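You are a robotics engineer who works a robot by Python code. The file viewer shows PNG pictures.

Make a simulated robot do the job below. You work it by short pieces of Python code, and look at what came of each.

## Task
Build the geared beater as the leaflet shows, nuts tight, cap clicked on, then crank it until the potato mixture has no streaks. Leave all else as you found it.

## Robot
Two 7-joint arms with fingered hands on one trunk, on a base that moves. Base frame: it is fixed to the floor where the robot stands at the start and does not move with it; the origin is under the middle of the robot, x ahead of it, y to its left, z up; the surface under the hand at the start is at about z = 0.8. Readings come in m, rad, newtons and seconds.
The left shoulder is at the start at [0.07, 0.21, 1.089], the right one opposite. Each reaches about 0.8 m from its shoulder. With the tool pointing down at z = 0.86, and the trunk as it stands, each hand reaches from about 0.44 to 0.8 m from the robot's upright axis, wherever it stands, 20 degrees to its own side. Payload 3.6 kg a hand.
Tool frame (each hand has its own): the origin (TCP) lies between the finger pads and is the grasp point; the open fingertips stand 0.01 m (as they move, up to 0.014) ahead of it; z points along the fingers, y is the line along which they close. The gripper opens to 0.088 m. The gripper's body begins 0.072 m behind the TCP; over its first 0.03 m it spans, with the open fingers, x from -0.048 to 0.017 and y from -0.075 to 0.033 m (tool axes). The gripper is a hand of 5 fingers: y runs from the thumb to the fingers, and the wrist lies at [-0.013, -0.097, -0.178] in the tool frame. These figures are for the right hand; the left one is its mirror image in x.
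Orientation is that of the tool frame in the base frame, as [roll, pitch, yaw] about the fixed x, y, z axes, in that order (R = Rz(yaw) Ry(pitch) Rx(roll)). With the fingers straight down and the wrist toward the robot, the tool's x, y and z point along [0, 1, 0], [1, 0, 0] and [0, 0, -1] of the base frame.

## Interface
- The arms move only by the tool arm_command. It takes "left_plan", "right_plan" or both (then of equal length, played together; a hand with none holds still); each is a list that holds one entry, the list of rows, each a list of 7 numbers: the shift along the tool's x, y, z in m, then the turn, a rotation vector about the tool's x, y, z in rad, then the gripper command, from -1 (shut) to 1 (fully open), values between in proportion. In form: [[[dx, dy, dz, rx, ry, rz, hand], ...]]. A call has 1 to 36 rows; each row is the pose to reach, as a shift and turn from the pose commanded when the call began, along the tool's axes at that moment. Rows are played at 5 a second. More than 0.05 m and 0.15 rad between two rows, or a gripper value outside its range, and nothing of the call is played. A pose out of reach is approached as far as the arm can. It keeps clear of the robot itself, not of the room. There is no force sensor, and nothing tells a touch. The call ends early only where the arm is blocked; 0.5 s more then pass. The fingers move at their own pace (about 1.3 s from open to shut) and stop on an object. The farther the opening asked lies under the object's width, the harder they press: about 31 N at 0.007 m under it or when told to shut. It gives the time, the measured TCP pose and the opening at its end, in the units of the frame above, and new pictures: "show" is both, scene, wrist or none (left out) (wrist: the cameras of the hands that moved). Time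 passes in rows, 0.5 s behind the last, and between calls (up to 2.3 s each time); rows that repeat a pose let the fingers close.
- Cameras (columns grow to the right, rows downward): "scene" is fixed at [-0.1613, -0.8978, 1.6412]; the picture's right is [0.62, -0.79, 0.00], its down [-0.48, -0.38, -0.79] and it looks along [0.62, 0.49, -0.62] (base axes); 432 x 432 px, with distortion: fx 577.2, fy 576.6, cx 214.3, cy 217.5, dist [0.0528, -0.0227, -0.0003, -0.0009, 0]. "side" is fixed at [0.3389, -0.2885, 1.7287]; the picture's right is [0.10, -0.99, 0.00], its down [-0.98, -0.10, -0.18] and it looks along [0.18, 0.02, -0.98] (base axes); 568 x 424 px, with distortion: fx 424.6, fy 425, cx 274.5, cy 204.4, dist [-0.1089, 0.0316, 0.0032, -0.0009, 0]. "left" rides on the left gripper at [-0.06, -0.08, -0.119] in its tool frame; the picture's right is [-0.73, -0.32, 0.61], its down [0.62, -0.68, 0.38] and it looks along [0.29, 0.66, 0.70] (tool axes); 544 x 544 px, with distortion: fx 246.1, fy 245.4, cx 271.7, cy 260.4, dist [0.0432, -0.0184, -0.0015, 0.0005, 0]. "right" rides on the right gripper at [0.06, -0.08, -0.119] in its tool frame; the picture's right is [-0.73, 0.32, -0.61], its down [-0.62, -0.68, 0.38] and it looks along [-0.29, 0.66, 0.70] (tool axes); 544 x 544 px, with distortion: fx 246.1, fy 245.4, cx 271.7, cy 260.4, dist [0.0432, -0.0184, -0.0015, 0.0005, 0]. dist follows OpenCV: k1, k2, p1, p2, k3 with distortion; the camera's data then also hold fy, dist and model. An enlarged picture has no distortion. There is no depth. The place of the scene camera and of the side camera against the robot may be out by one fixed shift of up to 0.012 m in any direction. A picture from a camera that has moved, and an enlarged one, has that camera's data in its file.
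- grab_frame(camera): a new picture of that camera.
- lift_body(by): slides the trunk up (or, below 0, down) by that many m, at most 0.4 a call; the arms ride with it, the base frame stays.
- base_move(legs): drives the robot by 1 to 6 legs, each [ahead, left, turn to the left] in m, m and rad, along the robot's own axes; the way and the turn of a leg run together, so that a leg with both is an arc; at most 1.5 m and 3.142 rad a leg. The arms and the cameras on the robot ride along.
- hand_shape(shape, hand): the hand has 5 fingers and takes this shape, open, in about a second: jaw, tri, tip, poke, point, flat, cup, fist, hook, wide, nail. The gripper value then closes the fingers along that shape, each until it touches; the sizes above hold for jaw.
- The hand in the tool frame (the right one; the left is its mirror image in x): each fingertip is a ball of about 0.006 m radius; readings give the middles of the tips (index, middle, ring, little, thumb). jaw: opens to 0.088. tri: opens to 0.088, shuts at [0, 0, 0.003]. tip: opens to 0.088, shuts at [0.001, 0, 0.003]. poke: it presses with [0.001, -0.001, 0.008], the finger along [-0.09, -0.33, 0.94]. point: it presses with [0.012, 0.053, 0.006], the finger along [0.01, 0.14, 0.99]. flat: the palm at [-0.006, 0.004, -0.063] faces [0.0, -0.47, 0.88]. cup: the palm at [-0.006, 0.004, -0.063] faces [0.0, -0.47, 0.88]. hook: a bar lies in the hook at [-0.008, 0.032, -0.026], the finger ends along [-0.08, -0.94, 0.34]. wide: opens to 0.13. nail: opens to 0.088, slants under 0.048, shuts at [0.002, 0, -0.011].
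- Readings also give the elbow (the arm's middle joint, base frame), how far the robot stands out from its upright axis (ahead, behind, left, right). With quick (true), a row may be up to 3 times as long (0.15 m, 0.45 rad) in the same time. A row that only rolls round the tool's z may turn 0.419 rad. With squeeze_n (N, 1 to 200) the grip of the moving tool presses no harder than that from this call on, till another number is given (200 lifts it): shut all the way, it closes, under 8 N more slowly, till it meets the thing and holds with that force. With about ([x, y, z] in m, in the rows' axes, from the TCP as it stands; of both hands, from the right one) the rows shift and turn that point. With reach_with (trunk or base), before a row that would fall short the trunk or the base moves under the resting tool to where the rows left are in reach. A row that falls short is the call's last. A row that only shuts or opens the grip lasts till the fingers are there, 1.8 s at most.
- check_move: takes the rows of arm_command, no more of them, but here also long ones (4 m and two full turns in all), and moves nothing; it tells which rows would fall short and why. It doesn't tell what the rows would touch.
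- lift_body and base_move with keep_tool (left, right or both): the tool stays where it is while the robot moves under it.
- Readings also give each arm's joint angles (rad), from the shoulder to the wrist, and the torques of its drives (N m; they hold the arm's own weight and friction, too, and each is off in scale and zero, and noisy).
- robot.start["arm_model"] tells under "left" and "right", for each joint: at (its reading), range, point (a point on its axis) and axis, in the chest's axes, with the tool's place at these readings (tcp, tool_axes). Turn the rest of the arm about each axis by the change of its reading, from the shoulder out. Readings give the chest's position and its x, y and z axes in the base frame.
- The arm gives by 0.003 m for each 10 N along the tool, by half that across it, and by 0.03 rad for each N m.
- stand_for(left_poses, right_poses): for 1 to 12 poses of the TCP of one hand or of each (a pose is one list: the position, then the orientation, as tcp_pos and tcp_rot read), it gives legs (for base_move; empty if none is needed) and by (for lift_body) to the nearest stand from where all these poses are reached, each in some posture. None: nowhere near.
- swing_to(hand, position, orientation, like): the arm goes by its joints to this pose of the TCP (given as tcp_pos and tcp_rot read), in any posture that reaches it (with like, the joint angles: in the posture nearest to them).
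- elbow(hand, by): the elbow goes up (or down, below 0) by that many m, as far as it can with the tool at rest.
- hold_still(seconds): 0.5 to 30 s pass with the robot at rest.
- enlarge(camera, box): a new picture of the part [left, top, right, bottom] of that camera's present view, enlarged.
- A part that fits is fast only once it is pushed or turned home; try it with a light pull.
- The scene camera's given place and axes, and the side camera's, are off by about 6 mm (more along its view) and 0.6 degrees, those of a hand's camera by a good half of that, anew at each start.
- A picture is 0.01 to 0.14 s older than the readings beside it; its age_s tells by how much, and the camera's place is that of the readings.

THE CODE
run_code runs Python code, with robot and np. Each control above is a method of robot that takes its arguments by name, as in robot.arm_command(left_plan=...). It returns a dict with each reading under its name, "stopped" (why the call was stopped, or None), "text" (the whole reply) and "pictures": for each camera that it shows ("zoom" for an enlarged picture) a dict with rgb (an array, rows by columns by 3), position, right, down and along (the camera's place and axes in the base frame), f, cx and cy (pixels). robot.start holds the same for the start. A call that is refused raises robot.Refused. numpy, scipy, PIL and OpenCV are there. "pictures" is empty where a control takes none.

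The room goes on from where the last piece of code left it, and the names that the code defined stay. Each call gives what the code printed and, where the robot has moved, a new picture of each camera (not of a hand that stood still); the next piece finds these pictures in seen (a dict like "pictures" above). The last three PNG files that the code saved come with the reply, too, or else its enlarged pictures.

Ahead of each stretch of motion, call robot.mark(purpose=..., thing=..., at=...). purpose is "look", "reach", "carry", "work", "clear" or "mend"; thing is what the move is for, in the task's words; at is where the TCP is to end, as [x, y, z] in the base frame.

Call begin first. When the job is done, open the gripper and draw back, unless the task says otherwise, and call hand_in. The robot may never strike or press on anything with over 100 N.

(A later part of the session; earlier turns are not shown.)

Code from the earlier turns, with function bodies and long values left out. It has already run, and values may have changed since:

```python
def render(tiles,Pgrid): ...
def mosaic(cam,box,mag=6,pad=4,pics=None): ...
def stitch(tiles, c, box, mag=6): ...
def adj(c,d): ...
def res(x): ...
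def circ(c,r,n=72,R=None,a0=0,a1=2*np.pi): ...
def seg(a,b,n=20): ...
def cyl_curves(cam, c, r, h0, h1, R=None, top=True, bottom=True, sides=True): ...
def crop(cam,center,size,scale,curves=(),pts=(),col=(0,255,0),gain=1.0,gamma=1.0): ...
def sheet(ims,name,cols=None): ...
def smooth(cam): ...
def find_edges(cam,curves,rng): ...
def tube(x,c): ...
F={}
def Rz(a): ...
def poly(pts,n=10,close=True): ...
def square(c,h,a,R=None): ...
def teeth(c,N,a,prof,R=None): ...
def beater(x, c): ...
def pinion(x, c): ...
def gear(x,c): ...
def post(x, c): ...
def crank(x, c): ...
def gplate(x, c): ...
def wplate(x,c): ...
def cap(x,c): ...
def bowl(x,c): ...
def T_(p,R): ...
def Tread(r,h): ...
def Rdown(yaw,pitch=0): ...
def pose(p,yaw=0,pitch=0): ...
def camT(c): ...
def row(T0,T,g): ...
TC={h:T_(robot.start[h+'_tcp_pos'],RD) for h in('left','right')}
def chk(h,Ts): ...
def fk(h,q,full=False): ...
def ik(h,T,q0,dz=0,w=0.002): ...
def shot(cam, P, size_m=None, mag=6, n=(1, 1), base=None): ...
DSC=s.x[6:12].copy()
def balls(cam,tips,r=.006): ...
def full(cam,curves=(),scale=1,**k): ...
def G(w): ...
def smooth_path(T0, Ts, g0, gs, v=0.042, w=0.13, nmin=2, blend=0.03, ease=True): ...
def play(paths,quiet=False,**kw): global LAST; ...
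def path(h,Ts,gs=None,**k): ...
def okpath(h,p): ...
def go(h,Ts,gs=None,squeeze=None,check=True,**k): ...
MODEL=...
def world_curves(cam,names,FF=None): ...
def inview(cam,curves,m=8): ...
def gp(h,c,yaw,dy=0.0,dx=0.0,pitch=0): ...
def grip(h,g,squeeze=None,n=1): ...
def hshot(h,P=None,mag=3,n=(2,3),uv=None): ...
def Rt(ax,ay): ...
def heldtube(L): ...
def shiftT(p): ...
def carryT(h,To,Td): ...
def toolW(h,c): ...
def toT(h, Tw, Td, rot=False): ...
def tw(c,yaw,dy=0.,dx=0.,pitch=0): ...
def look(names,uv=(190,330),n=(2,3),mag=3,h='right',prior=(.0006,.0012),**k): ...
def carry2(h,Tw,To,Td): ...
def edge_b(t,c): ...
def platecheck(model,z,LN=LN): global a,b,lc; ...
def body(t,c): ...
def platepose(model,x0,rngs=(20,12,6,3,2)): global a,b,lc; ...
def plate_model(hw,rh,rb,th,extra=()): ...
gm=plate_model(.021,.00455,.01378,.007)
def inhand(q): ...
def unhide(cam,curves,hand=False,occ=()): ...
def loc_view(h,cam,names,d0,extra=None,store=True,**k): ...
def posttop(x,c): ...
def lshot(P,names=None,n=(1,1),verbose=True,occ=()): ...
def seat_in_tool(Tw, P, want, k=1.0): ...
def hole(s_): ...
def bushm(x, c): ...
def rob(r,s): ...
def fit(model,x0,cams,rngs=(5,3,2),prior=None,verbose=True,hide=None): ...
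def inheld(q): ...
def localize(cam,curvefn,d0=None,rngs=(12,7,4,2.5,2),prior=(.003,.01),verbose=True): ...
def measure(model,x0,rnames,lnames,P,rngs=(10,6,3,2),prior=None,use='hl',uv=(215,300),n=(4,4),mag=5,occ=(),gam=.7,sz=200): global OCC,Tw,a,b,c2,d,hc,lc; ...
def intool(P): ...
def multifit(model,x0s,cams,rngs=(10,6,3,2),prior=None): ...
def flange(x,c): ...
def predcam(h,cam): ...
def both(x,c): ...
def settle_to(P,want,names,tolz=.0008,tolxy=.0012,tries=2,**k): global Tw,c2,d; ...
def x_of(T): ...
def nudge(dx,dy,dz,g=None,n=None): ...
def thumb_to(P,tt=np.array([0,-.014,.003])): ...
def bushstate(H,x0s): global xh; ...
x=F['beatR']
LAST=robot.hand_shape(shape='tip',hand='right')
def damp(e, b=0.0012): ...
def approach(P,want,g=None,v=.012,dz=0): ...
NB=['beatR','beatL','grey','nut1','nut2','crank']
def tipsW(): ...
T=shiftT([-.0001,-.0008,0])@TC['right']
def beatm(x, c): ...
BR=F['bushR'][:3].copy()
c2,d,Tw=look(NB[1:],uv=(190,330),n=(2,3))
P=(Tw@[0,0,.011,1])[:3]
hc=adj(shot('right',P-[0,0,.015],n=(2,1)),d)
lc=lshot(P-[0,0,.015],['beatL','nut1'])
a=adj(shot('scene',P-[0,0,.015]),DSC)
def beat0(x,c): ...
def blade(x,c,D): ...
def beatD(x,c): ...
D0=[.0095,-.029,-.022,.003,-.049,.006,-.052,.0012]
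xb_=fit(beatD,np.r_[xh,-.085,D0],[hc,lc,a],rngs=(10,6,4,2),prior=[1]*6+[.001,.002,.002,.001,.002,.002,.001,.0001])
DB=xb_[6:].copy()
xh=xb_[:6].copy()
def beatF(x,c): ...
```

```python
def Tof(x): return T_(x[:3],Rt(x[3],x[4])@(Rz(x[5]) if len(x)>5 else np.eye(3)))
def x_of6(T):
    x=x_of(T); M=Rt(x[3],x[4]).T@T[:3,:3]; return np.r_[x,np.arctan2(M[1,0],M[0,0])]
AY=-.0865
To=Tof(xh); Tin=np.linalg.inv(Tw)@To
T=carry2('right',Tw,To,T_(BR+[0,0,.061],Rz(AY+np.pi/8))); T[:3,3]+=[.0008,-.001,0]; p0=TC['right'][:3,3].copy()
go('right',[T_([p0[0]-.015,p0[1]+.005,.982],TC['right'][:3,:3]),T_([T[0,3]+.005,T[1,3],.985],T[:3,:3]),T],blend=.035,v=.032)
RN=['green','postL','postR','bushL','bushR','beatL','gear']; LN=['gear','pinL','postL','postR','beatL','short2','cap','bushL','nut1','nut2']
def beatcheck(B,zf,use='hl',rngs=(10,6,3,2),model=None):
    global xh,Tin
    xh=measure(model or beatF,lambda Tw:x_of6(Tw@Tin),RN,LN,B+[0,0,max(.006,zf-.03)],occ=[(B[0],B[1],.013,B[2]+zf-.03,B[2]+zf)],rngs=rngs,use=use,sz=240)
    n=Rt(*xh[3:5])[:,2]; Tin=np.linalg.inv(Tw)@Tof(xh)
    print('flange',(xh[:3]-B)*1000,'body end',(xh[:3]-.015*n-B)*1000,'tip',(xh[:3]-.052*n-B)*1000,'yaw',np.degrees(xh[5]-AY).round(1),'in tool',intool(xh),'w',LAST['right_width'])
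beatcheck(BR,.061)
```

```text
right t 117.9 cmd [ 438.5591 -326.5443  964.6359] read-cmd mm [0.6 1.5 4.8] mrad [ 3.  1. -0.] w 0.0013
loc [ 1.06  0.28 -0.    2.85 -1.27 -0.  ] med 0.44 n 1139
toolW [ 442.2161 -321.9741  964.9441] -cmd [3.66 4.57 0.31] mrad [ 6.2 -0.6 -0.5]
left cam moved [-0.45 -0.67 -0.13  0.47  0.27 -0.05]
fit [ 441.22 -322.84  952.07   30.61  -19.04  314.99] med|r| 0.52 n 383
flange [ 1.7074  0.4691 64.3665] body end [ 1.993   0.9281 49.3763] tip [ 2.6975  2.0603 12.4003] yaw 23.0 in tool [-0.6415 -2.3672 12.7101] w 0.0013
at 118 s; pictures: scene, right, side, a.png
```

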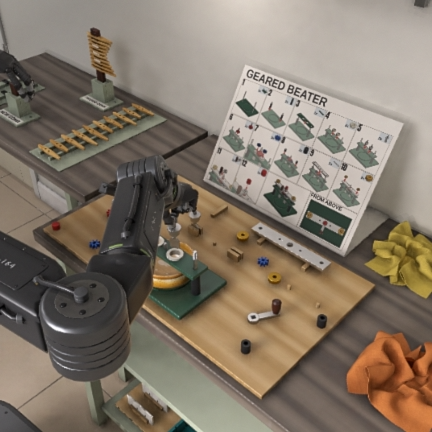

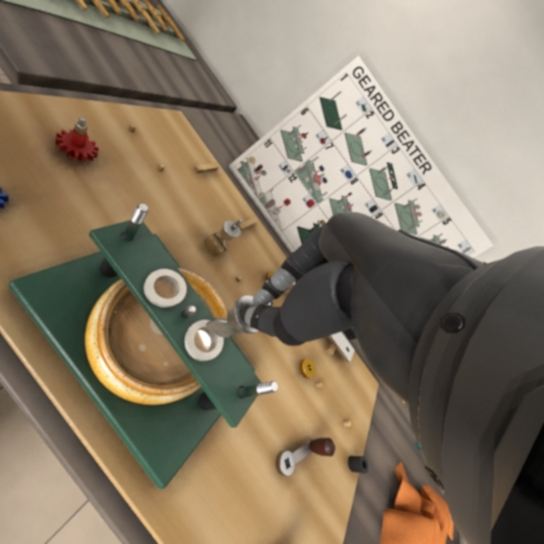

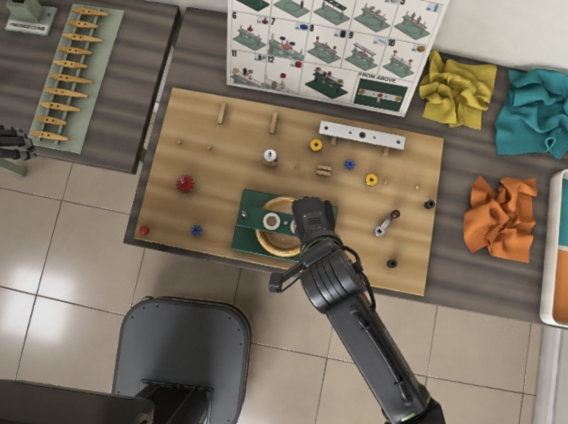

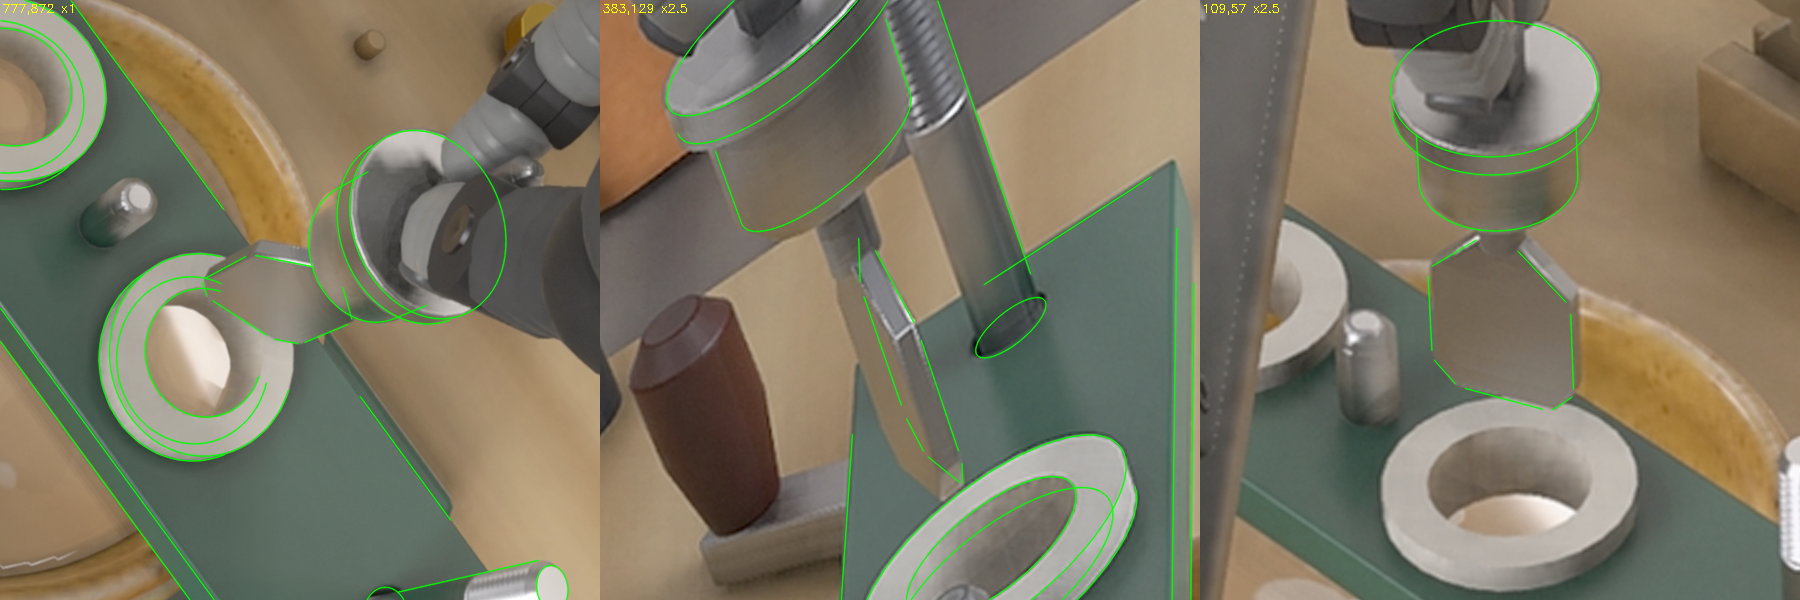

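```python
def gm2(x,c):
    o=gm(x,c); return o[:4]+o[8:]
MODEL['green']=gm2
def beatF(x,c):
    side=1 if (c['position']-np.array([.44,-.3,.9]))@Rz(YB)[:,0]<0 else -1
    D=DB.copy(); D[7]*=side
    return beat0(x,c)+blade(x,c,D)
YB=AY+np.pi/8
beatcheck(BR,.064,use='hls',rngs=(5,3,2))
Td=T_(np.r_[xh[:2]+damp(BR[:2]-xh[:2],.001),BR[2]+.0525],Rz(YB))
go('right',carry2('right',Tw,Tof(xh),Td),v=.005)
beatcheck(BR,.053,use='hls',rngs=(6,3,2))
```

```text
loc [ 1.04  0.31  0.02  2.75 -1.29 -0.06] med 0.42 n 1044
toolW [ 442.1946 -321.9689  964.9763] -cmd [3.64 4.58 0.34] mrad [ 6.1 -0.6 -0.6]
left cam moved [-0.45 -0.68 -0.13  0.47  0.27 -0.06]
fit [ 441.38 -322.87  952.08   22.24  -20.33  325.6 ] med|r| 0.43 n 655
flange [ 1.8622  0.4389 64.3811] body end [ 2.1671  0.7725 49.3879] tip [ 2.9194  1.5953 12.4047] yaw 23.6 in tool [-0.7228 -2.2095 12.7418] w 0.0013
right t 119.1 cmd [ 437.9815 -326.4766  952.7123] read-cmd mm [-0.3  2.2  1.5] mrad [ 4. -1. -0.] w 0.0009
loc [ 0.06 -1.51  0.23  3.12  0.31  3.49] med 0.44 n 1024
toolW [ 439.644  -322.6602  949.7821] -cmd [ 1.66  3.82 -2.93] mrad [ 6.7 -0.8  3.2]
left cam moved [-0.55 -0.62 -0.08  0.37 -0.09  0.09]
fit [ 438.73 -323.4   936.72   14.04    5.21  293.84] med|r| 0.56 n 658
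flange [-0.7805 -0.09   49.0159] body end [-0.8586  0.1207 34.0176] tip [-1.0513  0.6403 -2.9782] yaw 21.8 in tool [-0.3605 -1.9326 12.9701] w 0.0009
at 119 s; pictures: scene, right, side, a.png
```

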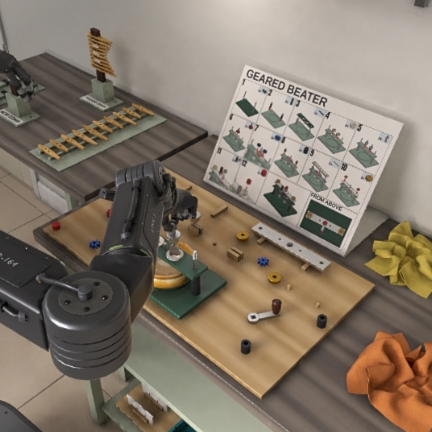

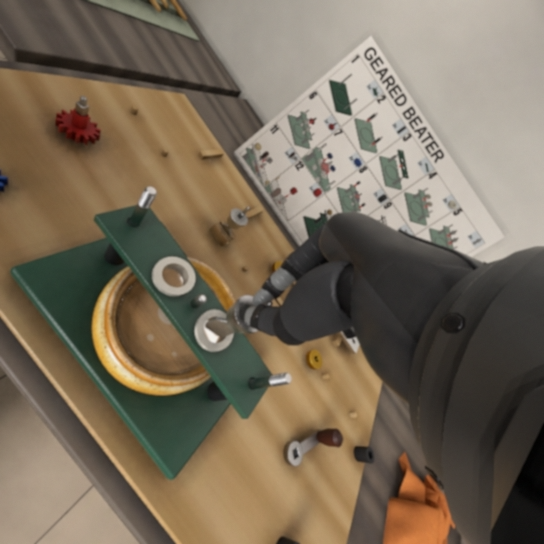

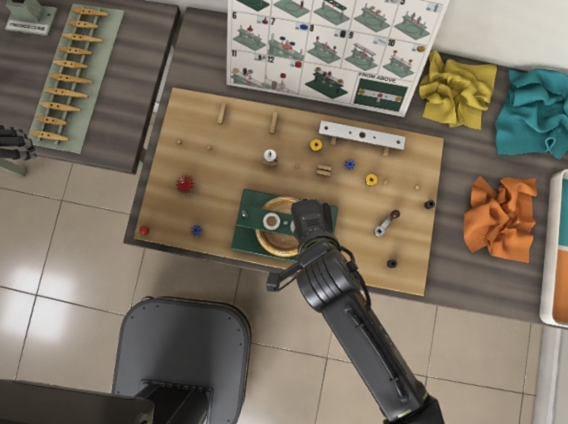

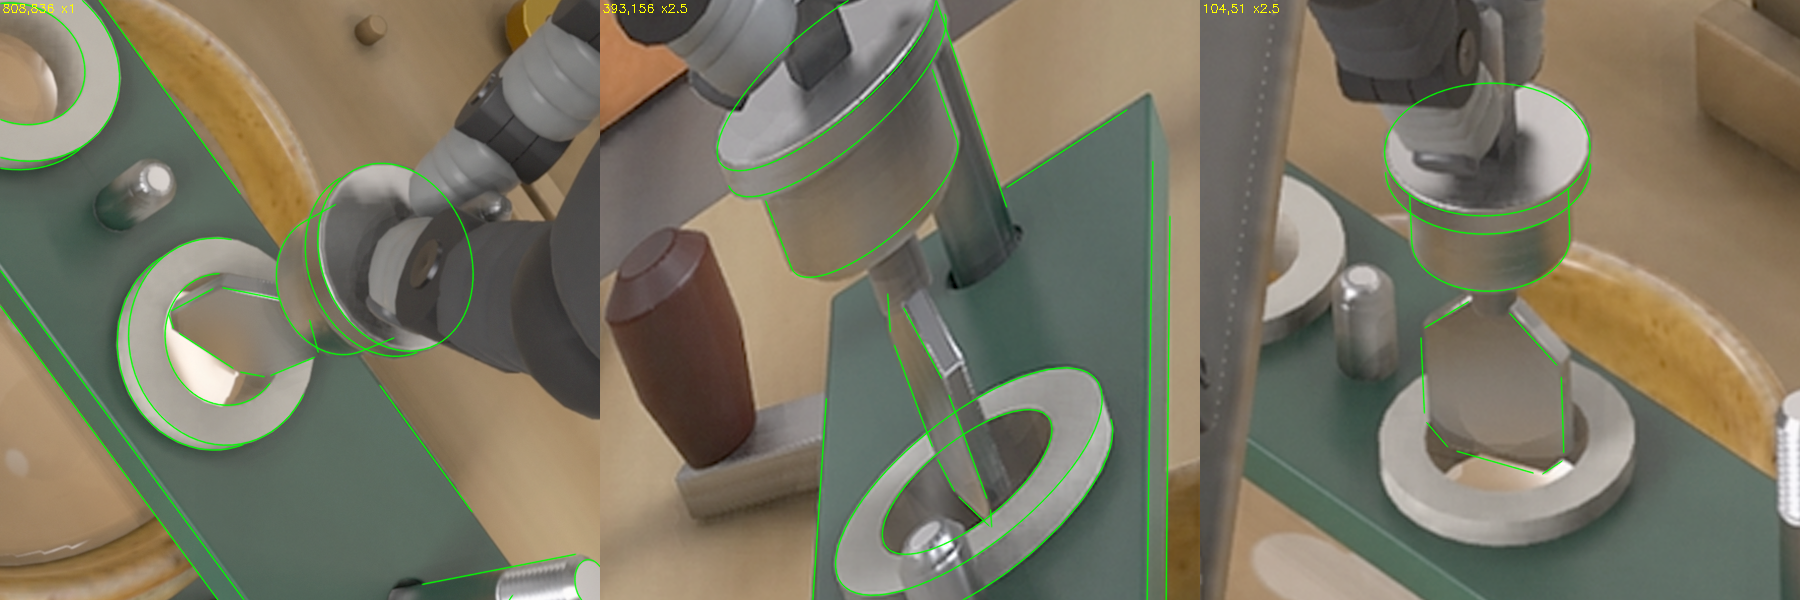

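```python
go('right',shiftT([.0002,-.0002,-.030])@TC['right'],v=.007)
def beat1(x,c): return beat0(x,c)
def beatcheck2(B,zf,use='hls'):
    global xh,Tin
    x0=lambda Tw:x_of(Tw@Tin)
    yaw=None
    x5=measure(beat0,x0,RN,LN,B+[0,0,.012],occ=[(B[0],B[1],.013,B[2]+max(0,zf-.015),B[2]+zf)],rngs=(6,3,2),use=use,sz=200,prior=[1,1,1,.01,.01])
    xh=np.r_[x5,x_of6(Tw@Tin)[5]]; n=Rt(*xh[3:5])[:,2]
    print('flange',(xh[:3]-B)*1000,'body end',(xh[:3]-.015*n-B)*1000,'in tool',intool(xh),'w',LAST['right_width'])
beatcheck2(BR,.019)
```

```text
right t 120.9 cmd [ 438.1815 -326.6766  922.7123] read-cmd mm [-0.1  1.1  2.5] mrad [ 6. -1. -0.] w 0.0009
loc [ 0.11 -0.23 -0.99  1.94 -0.    3.55] med 0.46 n 796
toolW [ 440.1383 -322.826   919.6425] -cmd [ 1.96  3.85 -3.07] mrad [ 7.4 -0.6  3.3]
left cam moved [-0.63 -0.71 -0.15  0.31 -0.05  0.13]
fit [ 439.   -323.63  906.43   29.36    2.6 ] med|r| 0.61 n 449
flange [-0.5131 -0.3188 18.7275] body end [-0.552   0.1215  3.734 ] in tool [-0.3713 -2.1774 13.1028] w 0.0009
at 121 s; pictures: scene, right, side, a.png
```

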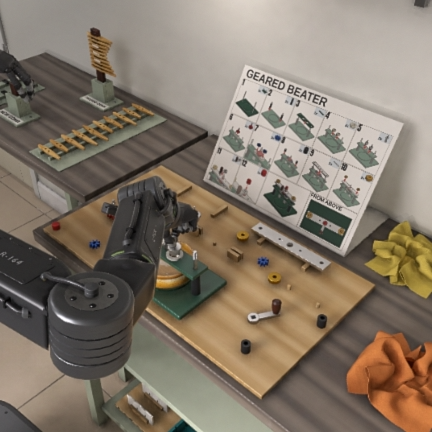

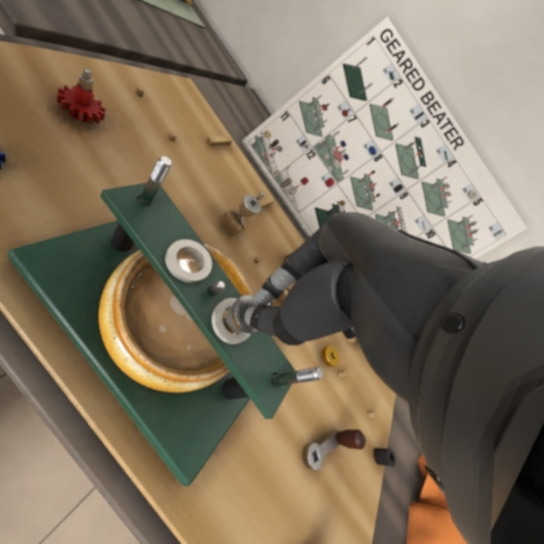

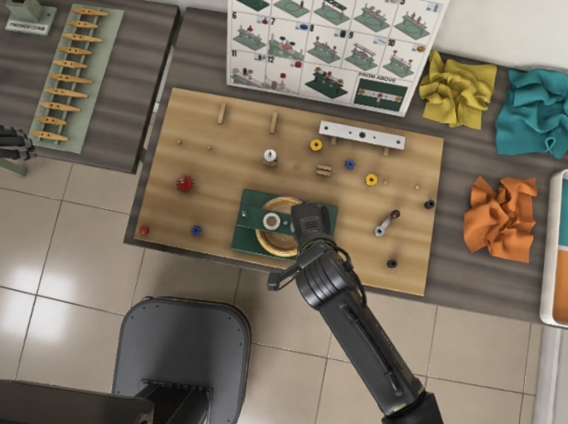

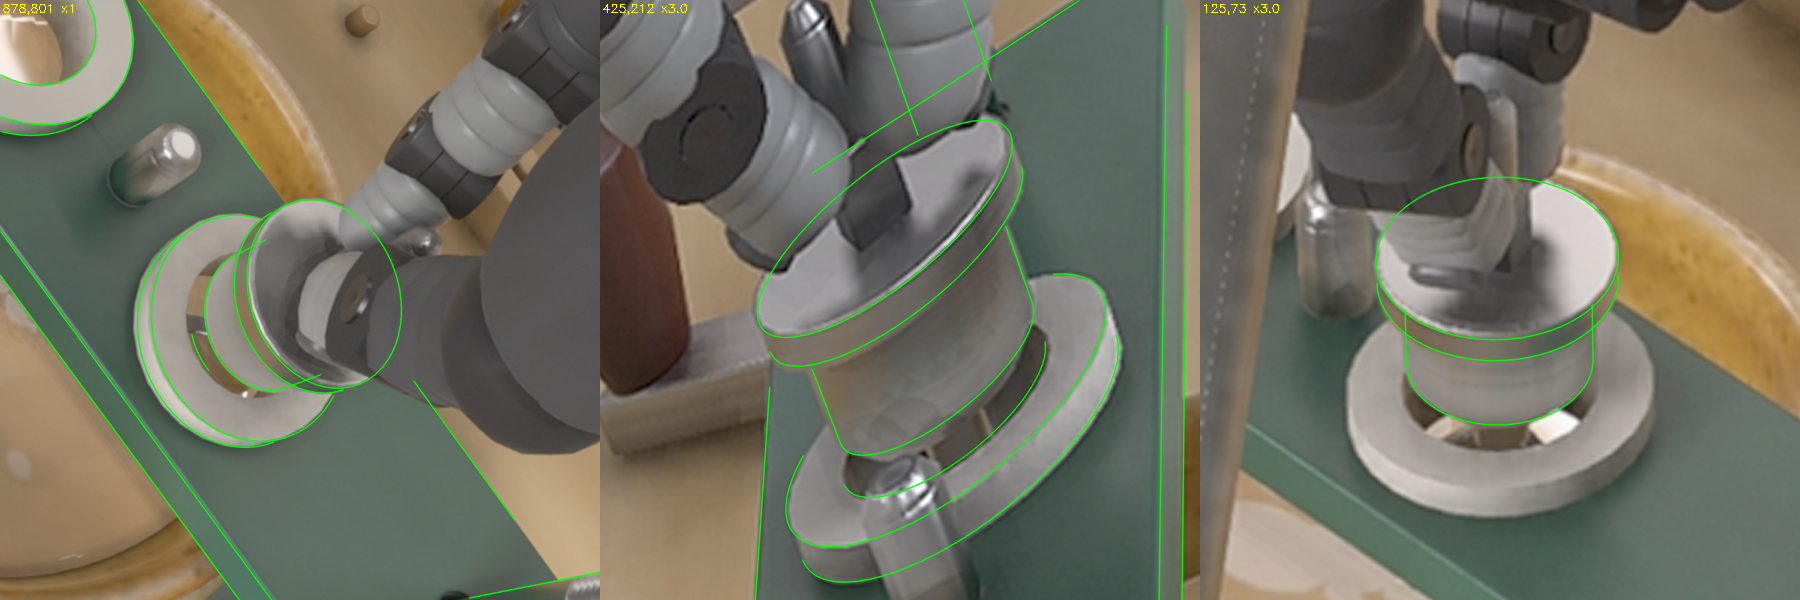

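```python
names=['G','pose','gp','T_','shiftT','path','okpath','go','play','grip','nudge','damp','approach','seat_in_tool','settle_to','carry2','Tof','x_of','x_of6','shot','adj','proj','tri','fit','multifit','localize','look','lshot','measure','intool','tipsW','balls','crop','full','sheet','world_curves','beatcheck','beatcheck2','beatF','beat0','beatm','beater','pinion','gear','crank','cap','tube','heldtube','plate_model','platepose','platecheck','hole']
robot.mark(purpose='carry',thing='beater (right)',at=[.4384,-.3267,.9075])
r=nudge(.0003,0,-.0135,n=8)
beatcheck2(BR,.005)
```

```text
right t 122.6 cmd [ 438.4815 -326.6766  909.2123] read-cmd mm [-0.1  1.7  2.8] mrad [ 6. -1.  2.] w 0.0009
loc [-0.01 -0.72 -0.07  1.11 -0.58  2.01] med 0.42 n 718
toolW [ 440.3306 -322.9715  907.4533] -cmd [ 1.85  3.71 -1.76] mrad [ 6.6 -1.1  3.7]
left cam moved [-0.59 -0.66 -0.1   0.33 -0.02  0.04]
fit [ 439.21 -323.85  894.54   13.84   -2.8 ] med|r| 0.41 n 360
flange [-0.3008 -0.5449  6.8363] body end [-0.2588 -0.3373 -8.1622] in tool [-0.4438 -2.164  12.8057] w 0.0009
at 123 s; pictures: scene, right, side, a.png
```

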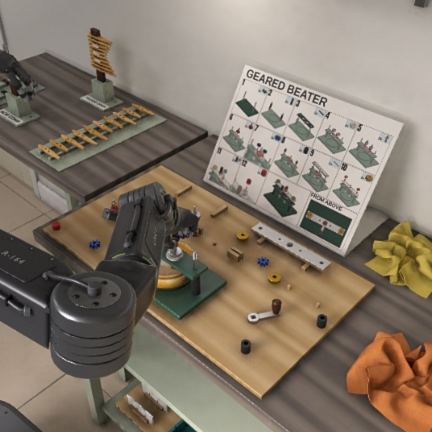

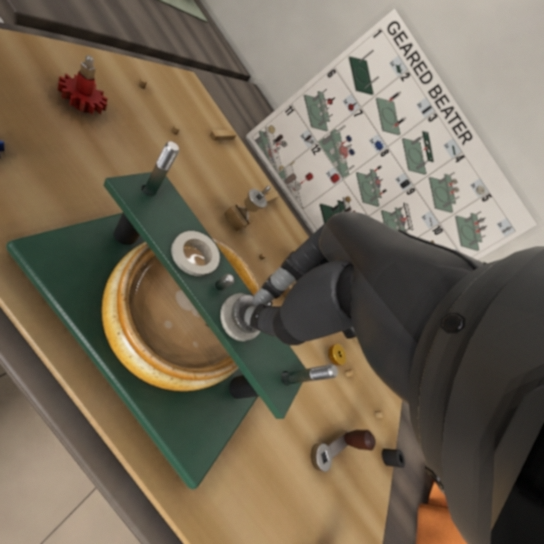

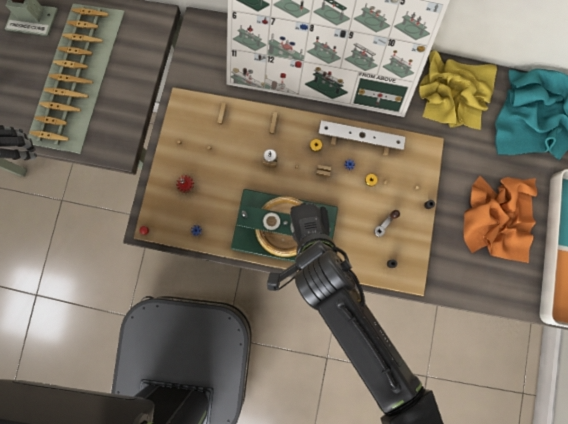

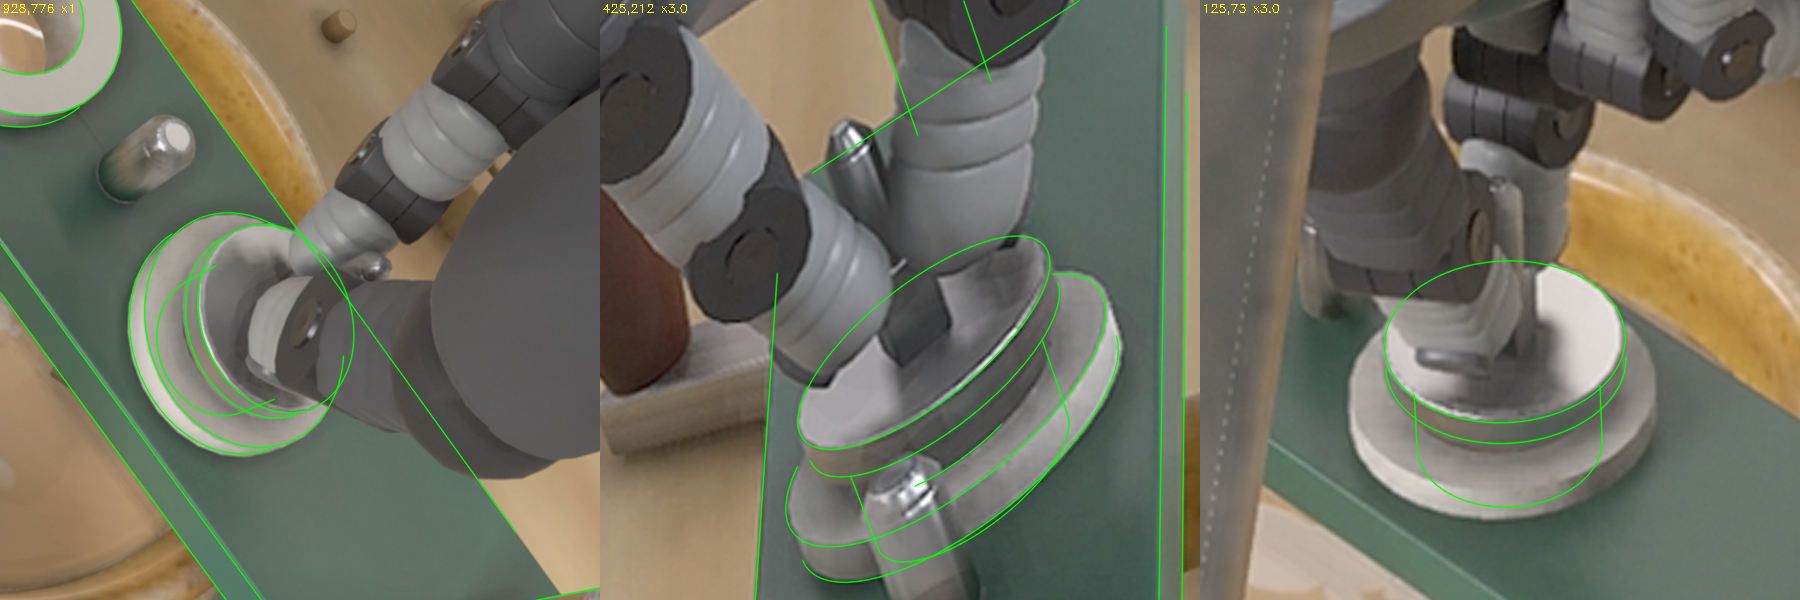

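```python
r=nudge(0,.0002,-.0037,n=3)
beatcheck2(BR,.003)
```

```text
right t 123.7 cmd [ 438.4815 -326.4766  905.5123] read-cmd mm [0.7 1.5 2.6] mrad [ 4. -1. -0.] w 0.0015
loc [-0.53  0.08 -0.01  0.58 -0.55  1.46] med 0.43 n 688
toolW [ 440.5893 -322.2988  903.6224] -cmd [ 2.11  4.18 -1.89] mrad [ 4.2 -1.6  1.2]
left cam moved [-0.64 -0.3  -0.11  0.08  0.13  0.1 ]
fit [ 439.58 -323.41  891.18    9.57   -8.79] med|r| 0.5 n 395
flange [ 0.0633 -0.1004  3.4773] body end [  0.1951   0.0431 -11.5215] in tool [-0.668  -2.0864 12.3422] w 0.0015
at 124 s; pictures: scene, right, side, a.png
```

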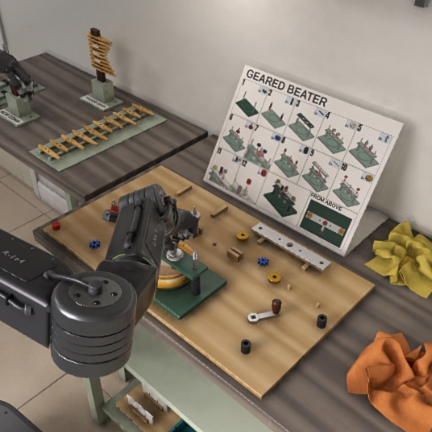

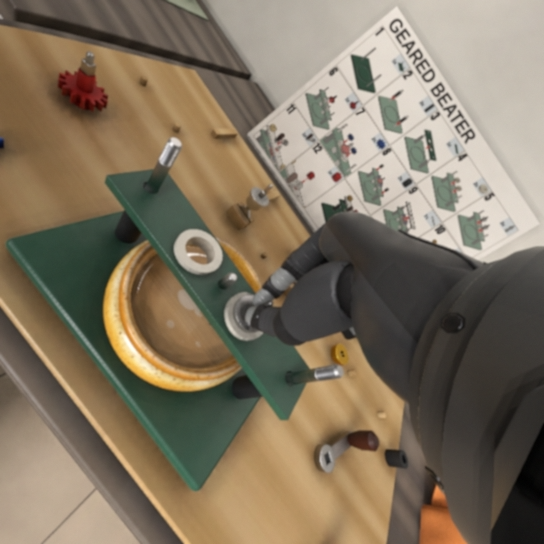

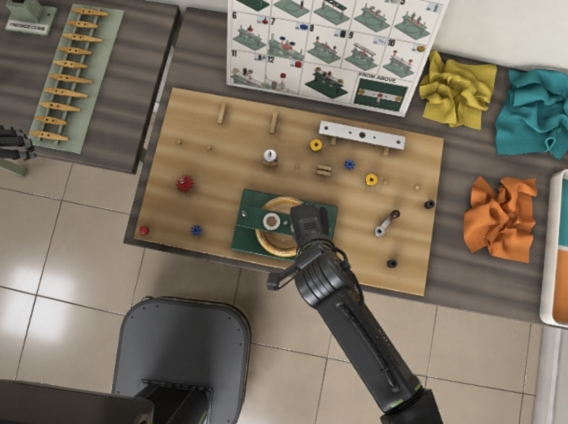

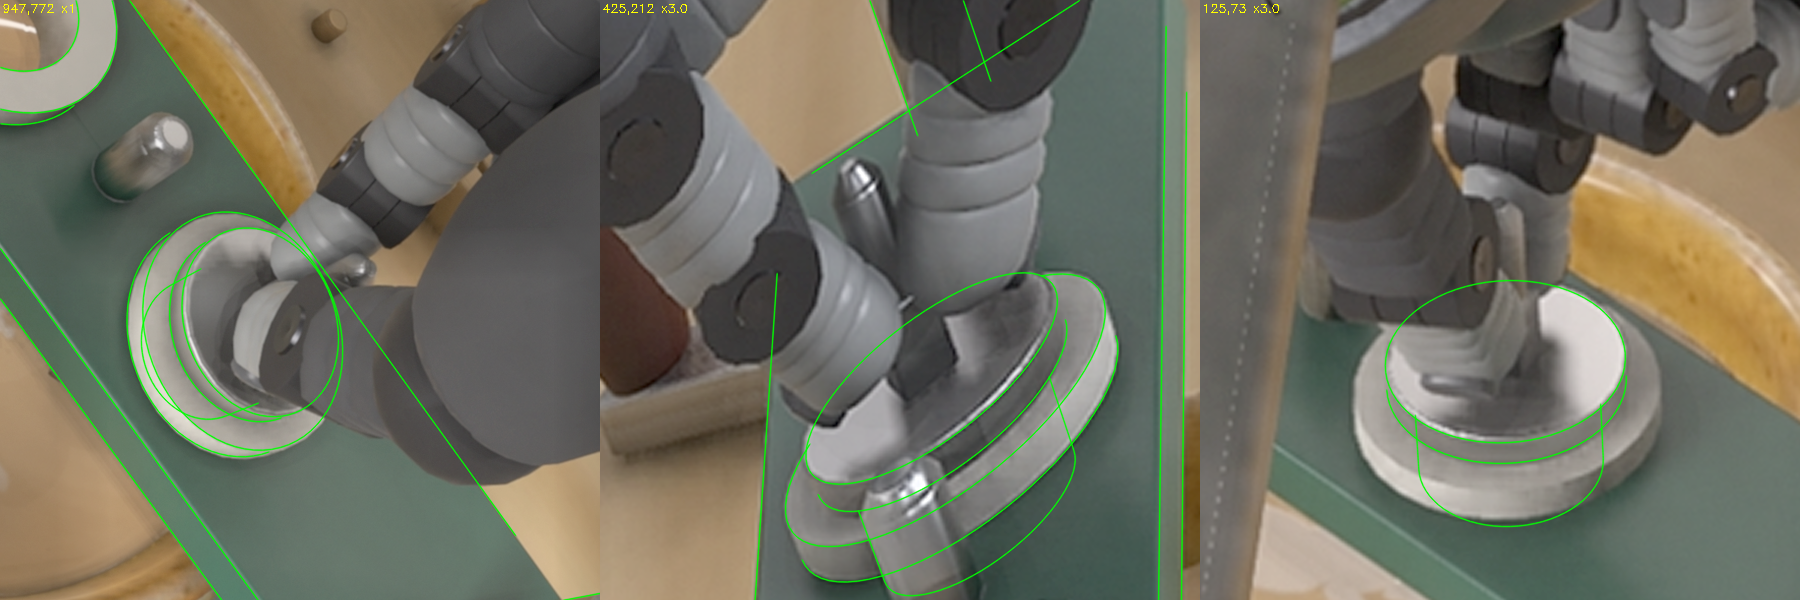

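```python
T0=TC['right'].copy()
robot.mark(purpose='clear',thing='beater (right)',at=list(T0[:3,3]+[0,0,.03]))
r=play({'right':[(T0,G(.02))]+path('right',[shiftT([0,0,.012])@T0],[G(.02)])[-1:]+[(shiftT([0,0,.028])@T0,G(.022))]})
BLs=np.array(F['beatL'][:3])
Th=gp('right',BLs+[0,0,.0225],-4.7,dy=-.001,dx=.001)
robot.mark(purpose='reach',thing='beater (left)',at=list(Th[:3,3]))
mid=pose([.53,-.275,.945],3)
r=go('right',[mid,shiftT([0,0,.025])@Th,Th],[G(.024)]*3)
```

```text
right t 125.8 cmd [ 438.4815 -326.4766  933.5123] read-cmd mm [0.1 1.  0.8] mrad [ 4. -1. -0.] w 0.0215
right t 127.7 cmd [ 586.6038 -254.5198  882.6299] read-cmd mm [-0.1  4.   1.1] mrad [-2. -3. -1.] w 0.0233
at 128 s; pictures: scene, right, side
```

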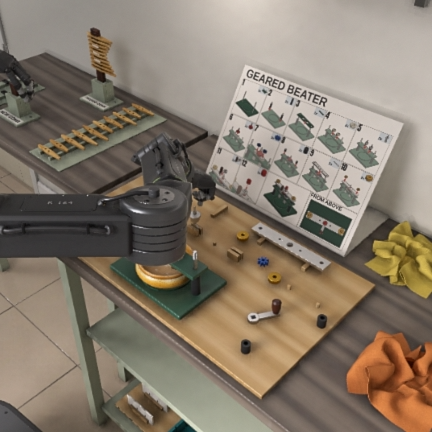

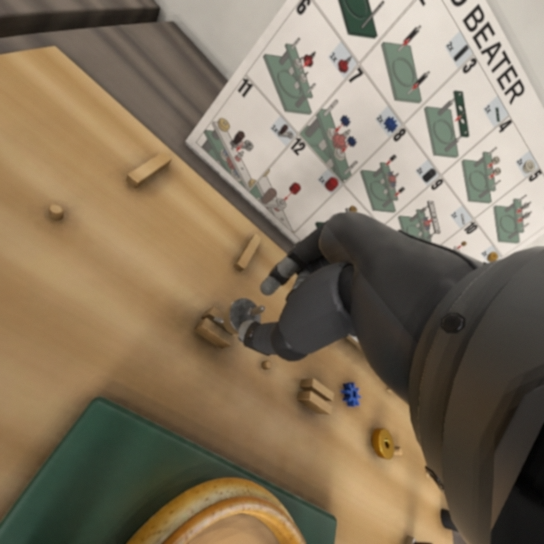

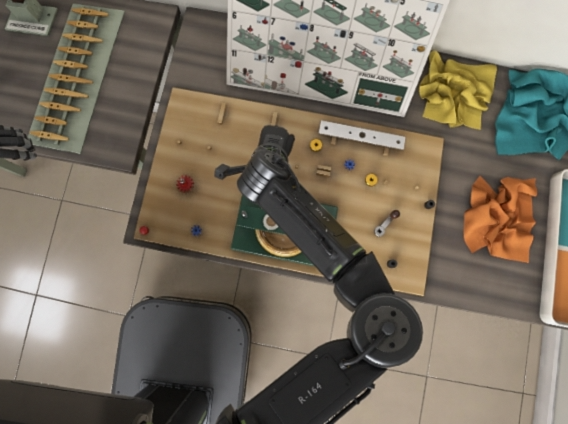

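```python
OCC=[]
c2,d,Tw=look(['beatL','pinR','nut2'],uv=(300,370),n=(3,3),mag=5,prior=(.0008,.0008))
print('in tool',intool(BLs), LAST['right_fingertips'][0],LAST['right_fingertips'][4])
lc=lshot(BLs,None,n=(1,1))
lc0=lshot((360,110),LN,n=(2,3))
tp=tipsW()
sheet([crop(c2,BLs,400,1.5,world_curves(c2,['beatL'])+balls(c2,tp),gamma=.7),crop(c2,F['pinR'][:3],600,1,world_curves(c2,['pinR','nut2']),gamma=.7),crop(lc,BLs,200,3,world_curves(lc,['beatL'])+balls(lc,tp),gamma=.7)],'a.png')
```

```text
loc [-0.14  0.65 -0.    0.95 -0.04 -1.93] med 0.49 n 348
toolW [ 588.0346 -247.4773  879.1365] -cmd [ 1.43  7.04 -3.49] mrad [-1.3 -3.5 -2.7]
in tool [-1.5078 -0.7949 21.5055] [0.0, 0.0177, 0.004] [-0.0007, -0.0178, 0.0014]
left cam moved [-0.6  -0.29 -0.25  0.05 -0.03  0.07]
at 128 s; pictures: a.png
```

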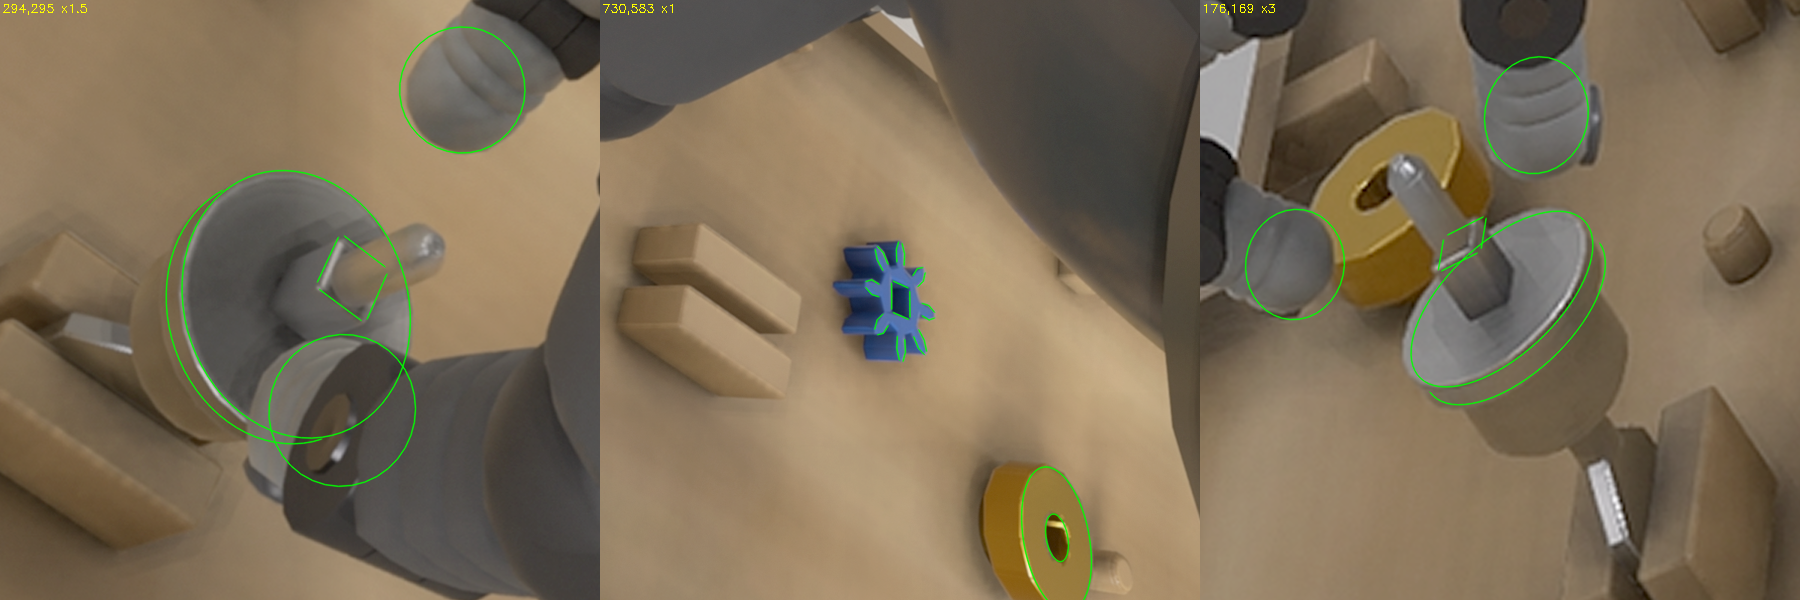

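```python
robot.mark(purpose='reach',thing='beater (left)',at=list(BLs+[0,0,.011]))
r=approach(BLs,np.array([.0006,-.0006,.0112]),g=G(.015),v=.008)
c2,d,Tw=look(['beatL','pinR','nut2'],uv=(300,370),n=(3,3),mag=5,prior=(.0008,.0008))
print('in tool',intool(BLs), LAST['right_fingertips'][0],LAST['right_fingertips'][4])
lc=lshot(BLs,None,n=(1,1))
tp=tipsW()
sheet([crop(c2,BLs,400,1.5,world_curves(c2,['beatL'])+balls(c2,tp),gamma=.7),crop(lc,BLs,200,3,world_curves(lc,['beatL'])+balls(lc,tp),gamma=.7)],'a.png')
```

```text
right t 128.6 cmd [ 586.4522 -255.4637  872.326 ] read-cmd mm [0.7 4.  2.3] mrad [-2. -3. -1.] w 0.0164
loc [-0.47  0.42 -1.41  1.05 -0.17 -1.7 ] med 0.52 n 343
toolW [ 588.4387 -248.6842  868.635 ] -cmd [ 1.99  6.78 -3.69] mrad [-1.2 -3.6 -2.5]
in tool [-0.3513 -1.2639 11.0008] [0.0007, 0.0099, 0.0018] [-0.0009, -0.0115, 0.0025]
at 129 s; pictures: scene, right, side, a.png
```

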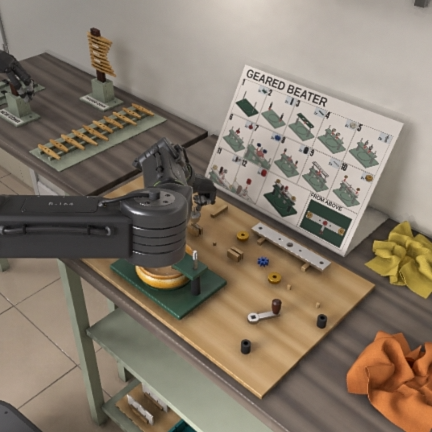

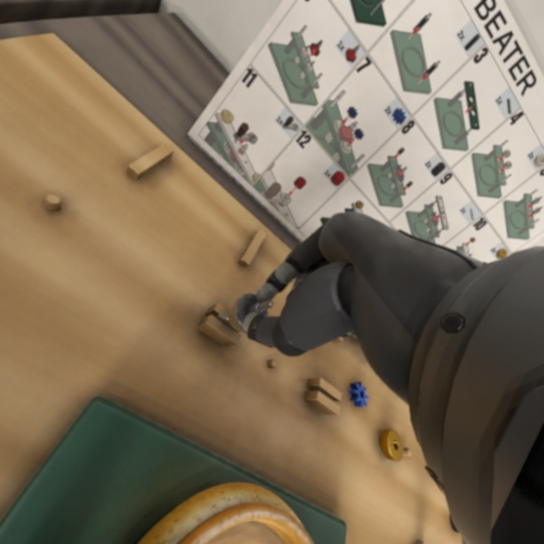

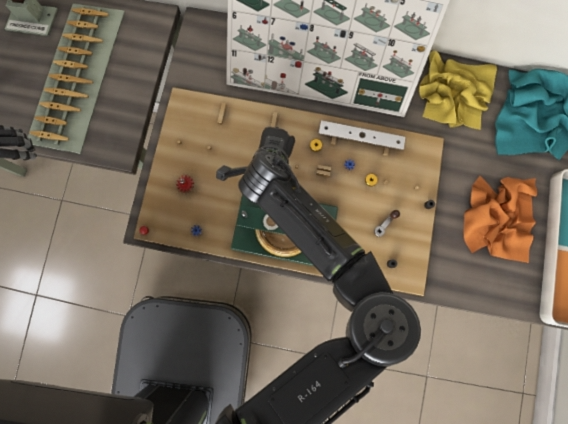

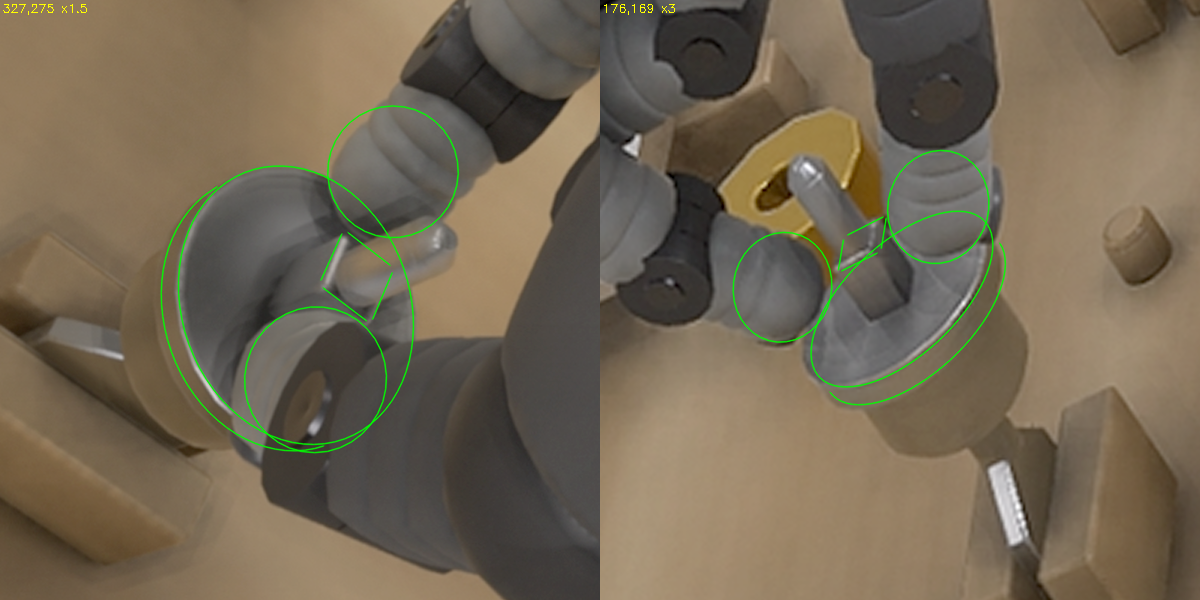

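```python
T1=shiftT([0,-.0002,-.0015])@TC['right']
r=play({'right':[(T1,G(.013)),(T1,-1.)]},squeeze_n=10)
print(LAST['right_fingertips'][0],LAST['right_fingertips'][4])
c2,d,Tw=look(['beatL','pinR','nut2'],uv=(300,370),n=(3,3),mag=5,prior=(.0008,.0008))
print('in tool',intool(BLs))
lc=lshot(BLs,None,n=(1,1))
tp=tipsW()
sheet([crop(c2,BLs,400,1.5,world_curves(c2,['beatL'])+balls(c2,tp),gamma=.7),crop(lc,BLs,200,3,world_curves(lc,['beatL'])+balls(lc,tp),gamma=.7)],'a.png')
```

```text
right t 130.4 cmd [ 586.4522 -255.6637  870.826 ] read-cmd mm [-0.4  3.3  2.8] mrad [ 1. -1. -3.] w 0.0018
[0.0055, 0.0064, 0.0043] [0.0011, -0.008, 0.0023]
loc [ 0.99 -1.05 -2.09  1.17  0.09 -1.  ] med 0.51 n 347
toolW [ 588.8144 -250.9741  866.9231] -cmd [ 2.36  4.69 -3.9 ] mrad [ 2.1 -0.6 -3.8]
in tool [ 1.8661 -1.7973  9.2965]
at 130 s; pictures: scene, right, side, a.png
```

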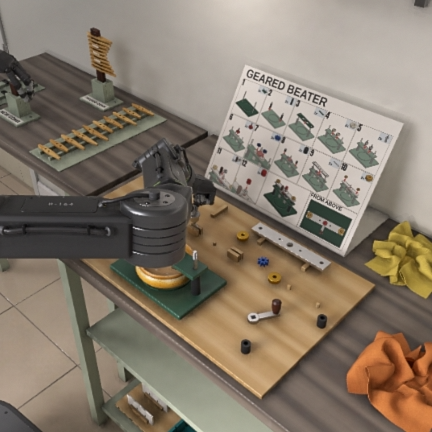

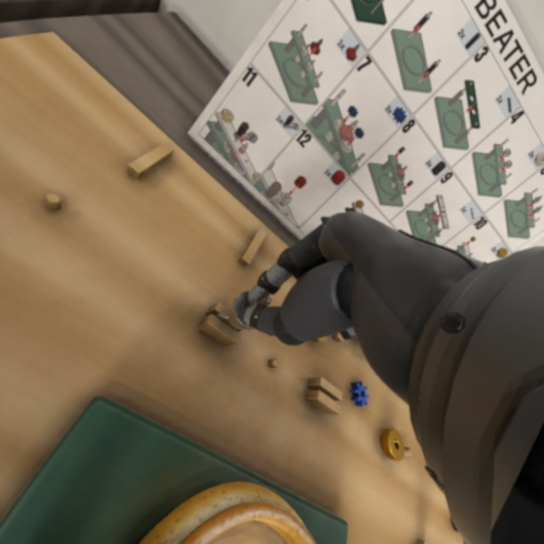

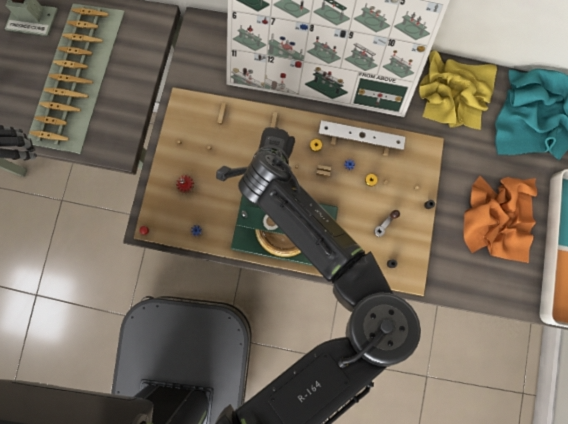

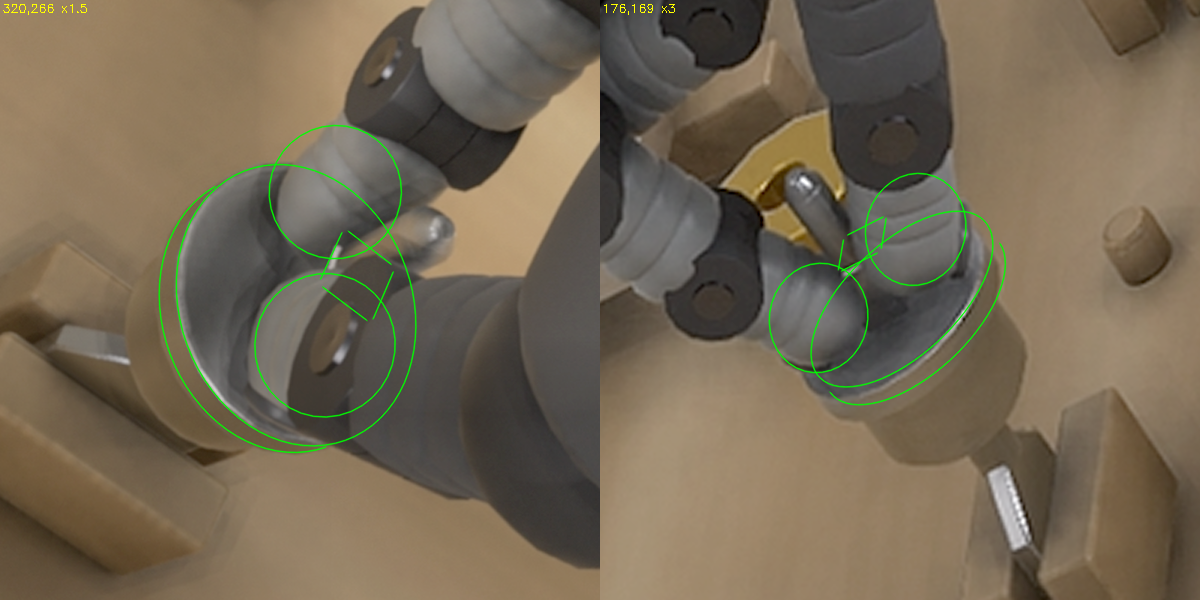

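```python
hc=c2; hc['hand']=True
lcb=lshot((360,110),LN,n=(2,3))
dl=np.r_[lcb['position']-lshot((360,110),None)['position']]
print(dl)
lc=lshot(BLs,['beatL','nut1'],n=(1,1)) if False else adj(lc,np.r_[dl,0,0,0])
xh=fit(beatm,[*BLs,0,0,-.0823],[hc,lc],rngs=(8,5,3,2))
print('in tool',intool(xh), 'tips',tp*1000)
sheet([crop(c2,BLs+[0,0,.005],300,3,beatm(xh,c2),gamma=.6),crop(lc,BLs+[0,0,.005],150,6,beatm(xh,lc),gamma=.6)],'a.png')
```

```text
left cam moved [-0.62 -0.29 -0.21 -0.04 -0.3  -0.12]
[-0.0006 -0.0003 -0.0002]
fit [ 588.31 -249.8   855.52  -15.33   23.05 -317.99] med|r| 0.43 n 355
in tool [ 1.1058 -0.6099 11.4062] tips [[ 595.6647 -246.0337  862.6376]
 [ 580.9395 -249.1878  864.6222]]
at 130 s; pictures: a.png
```

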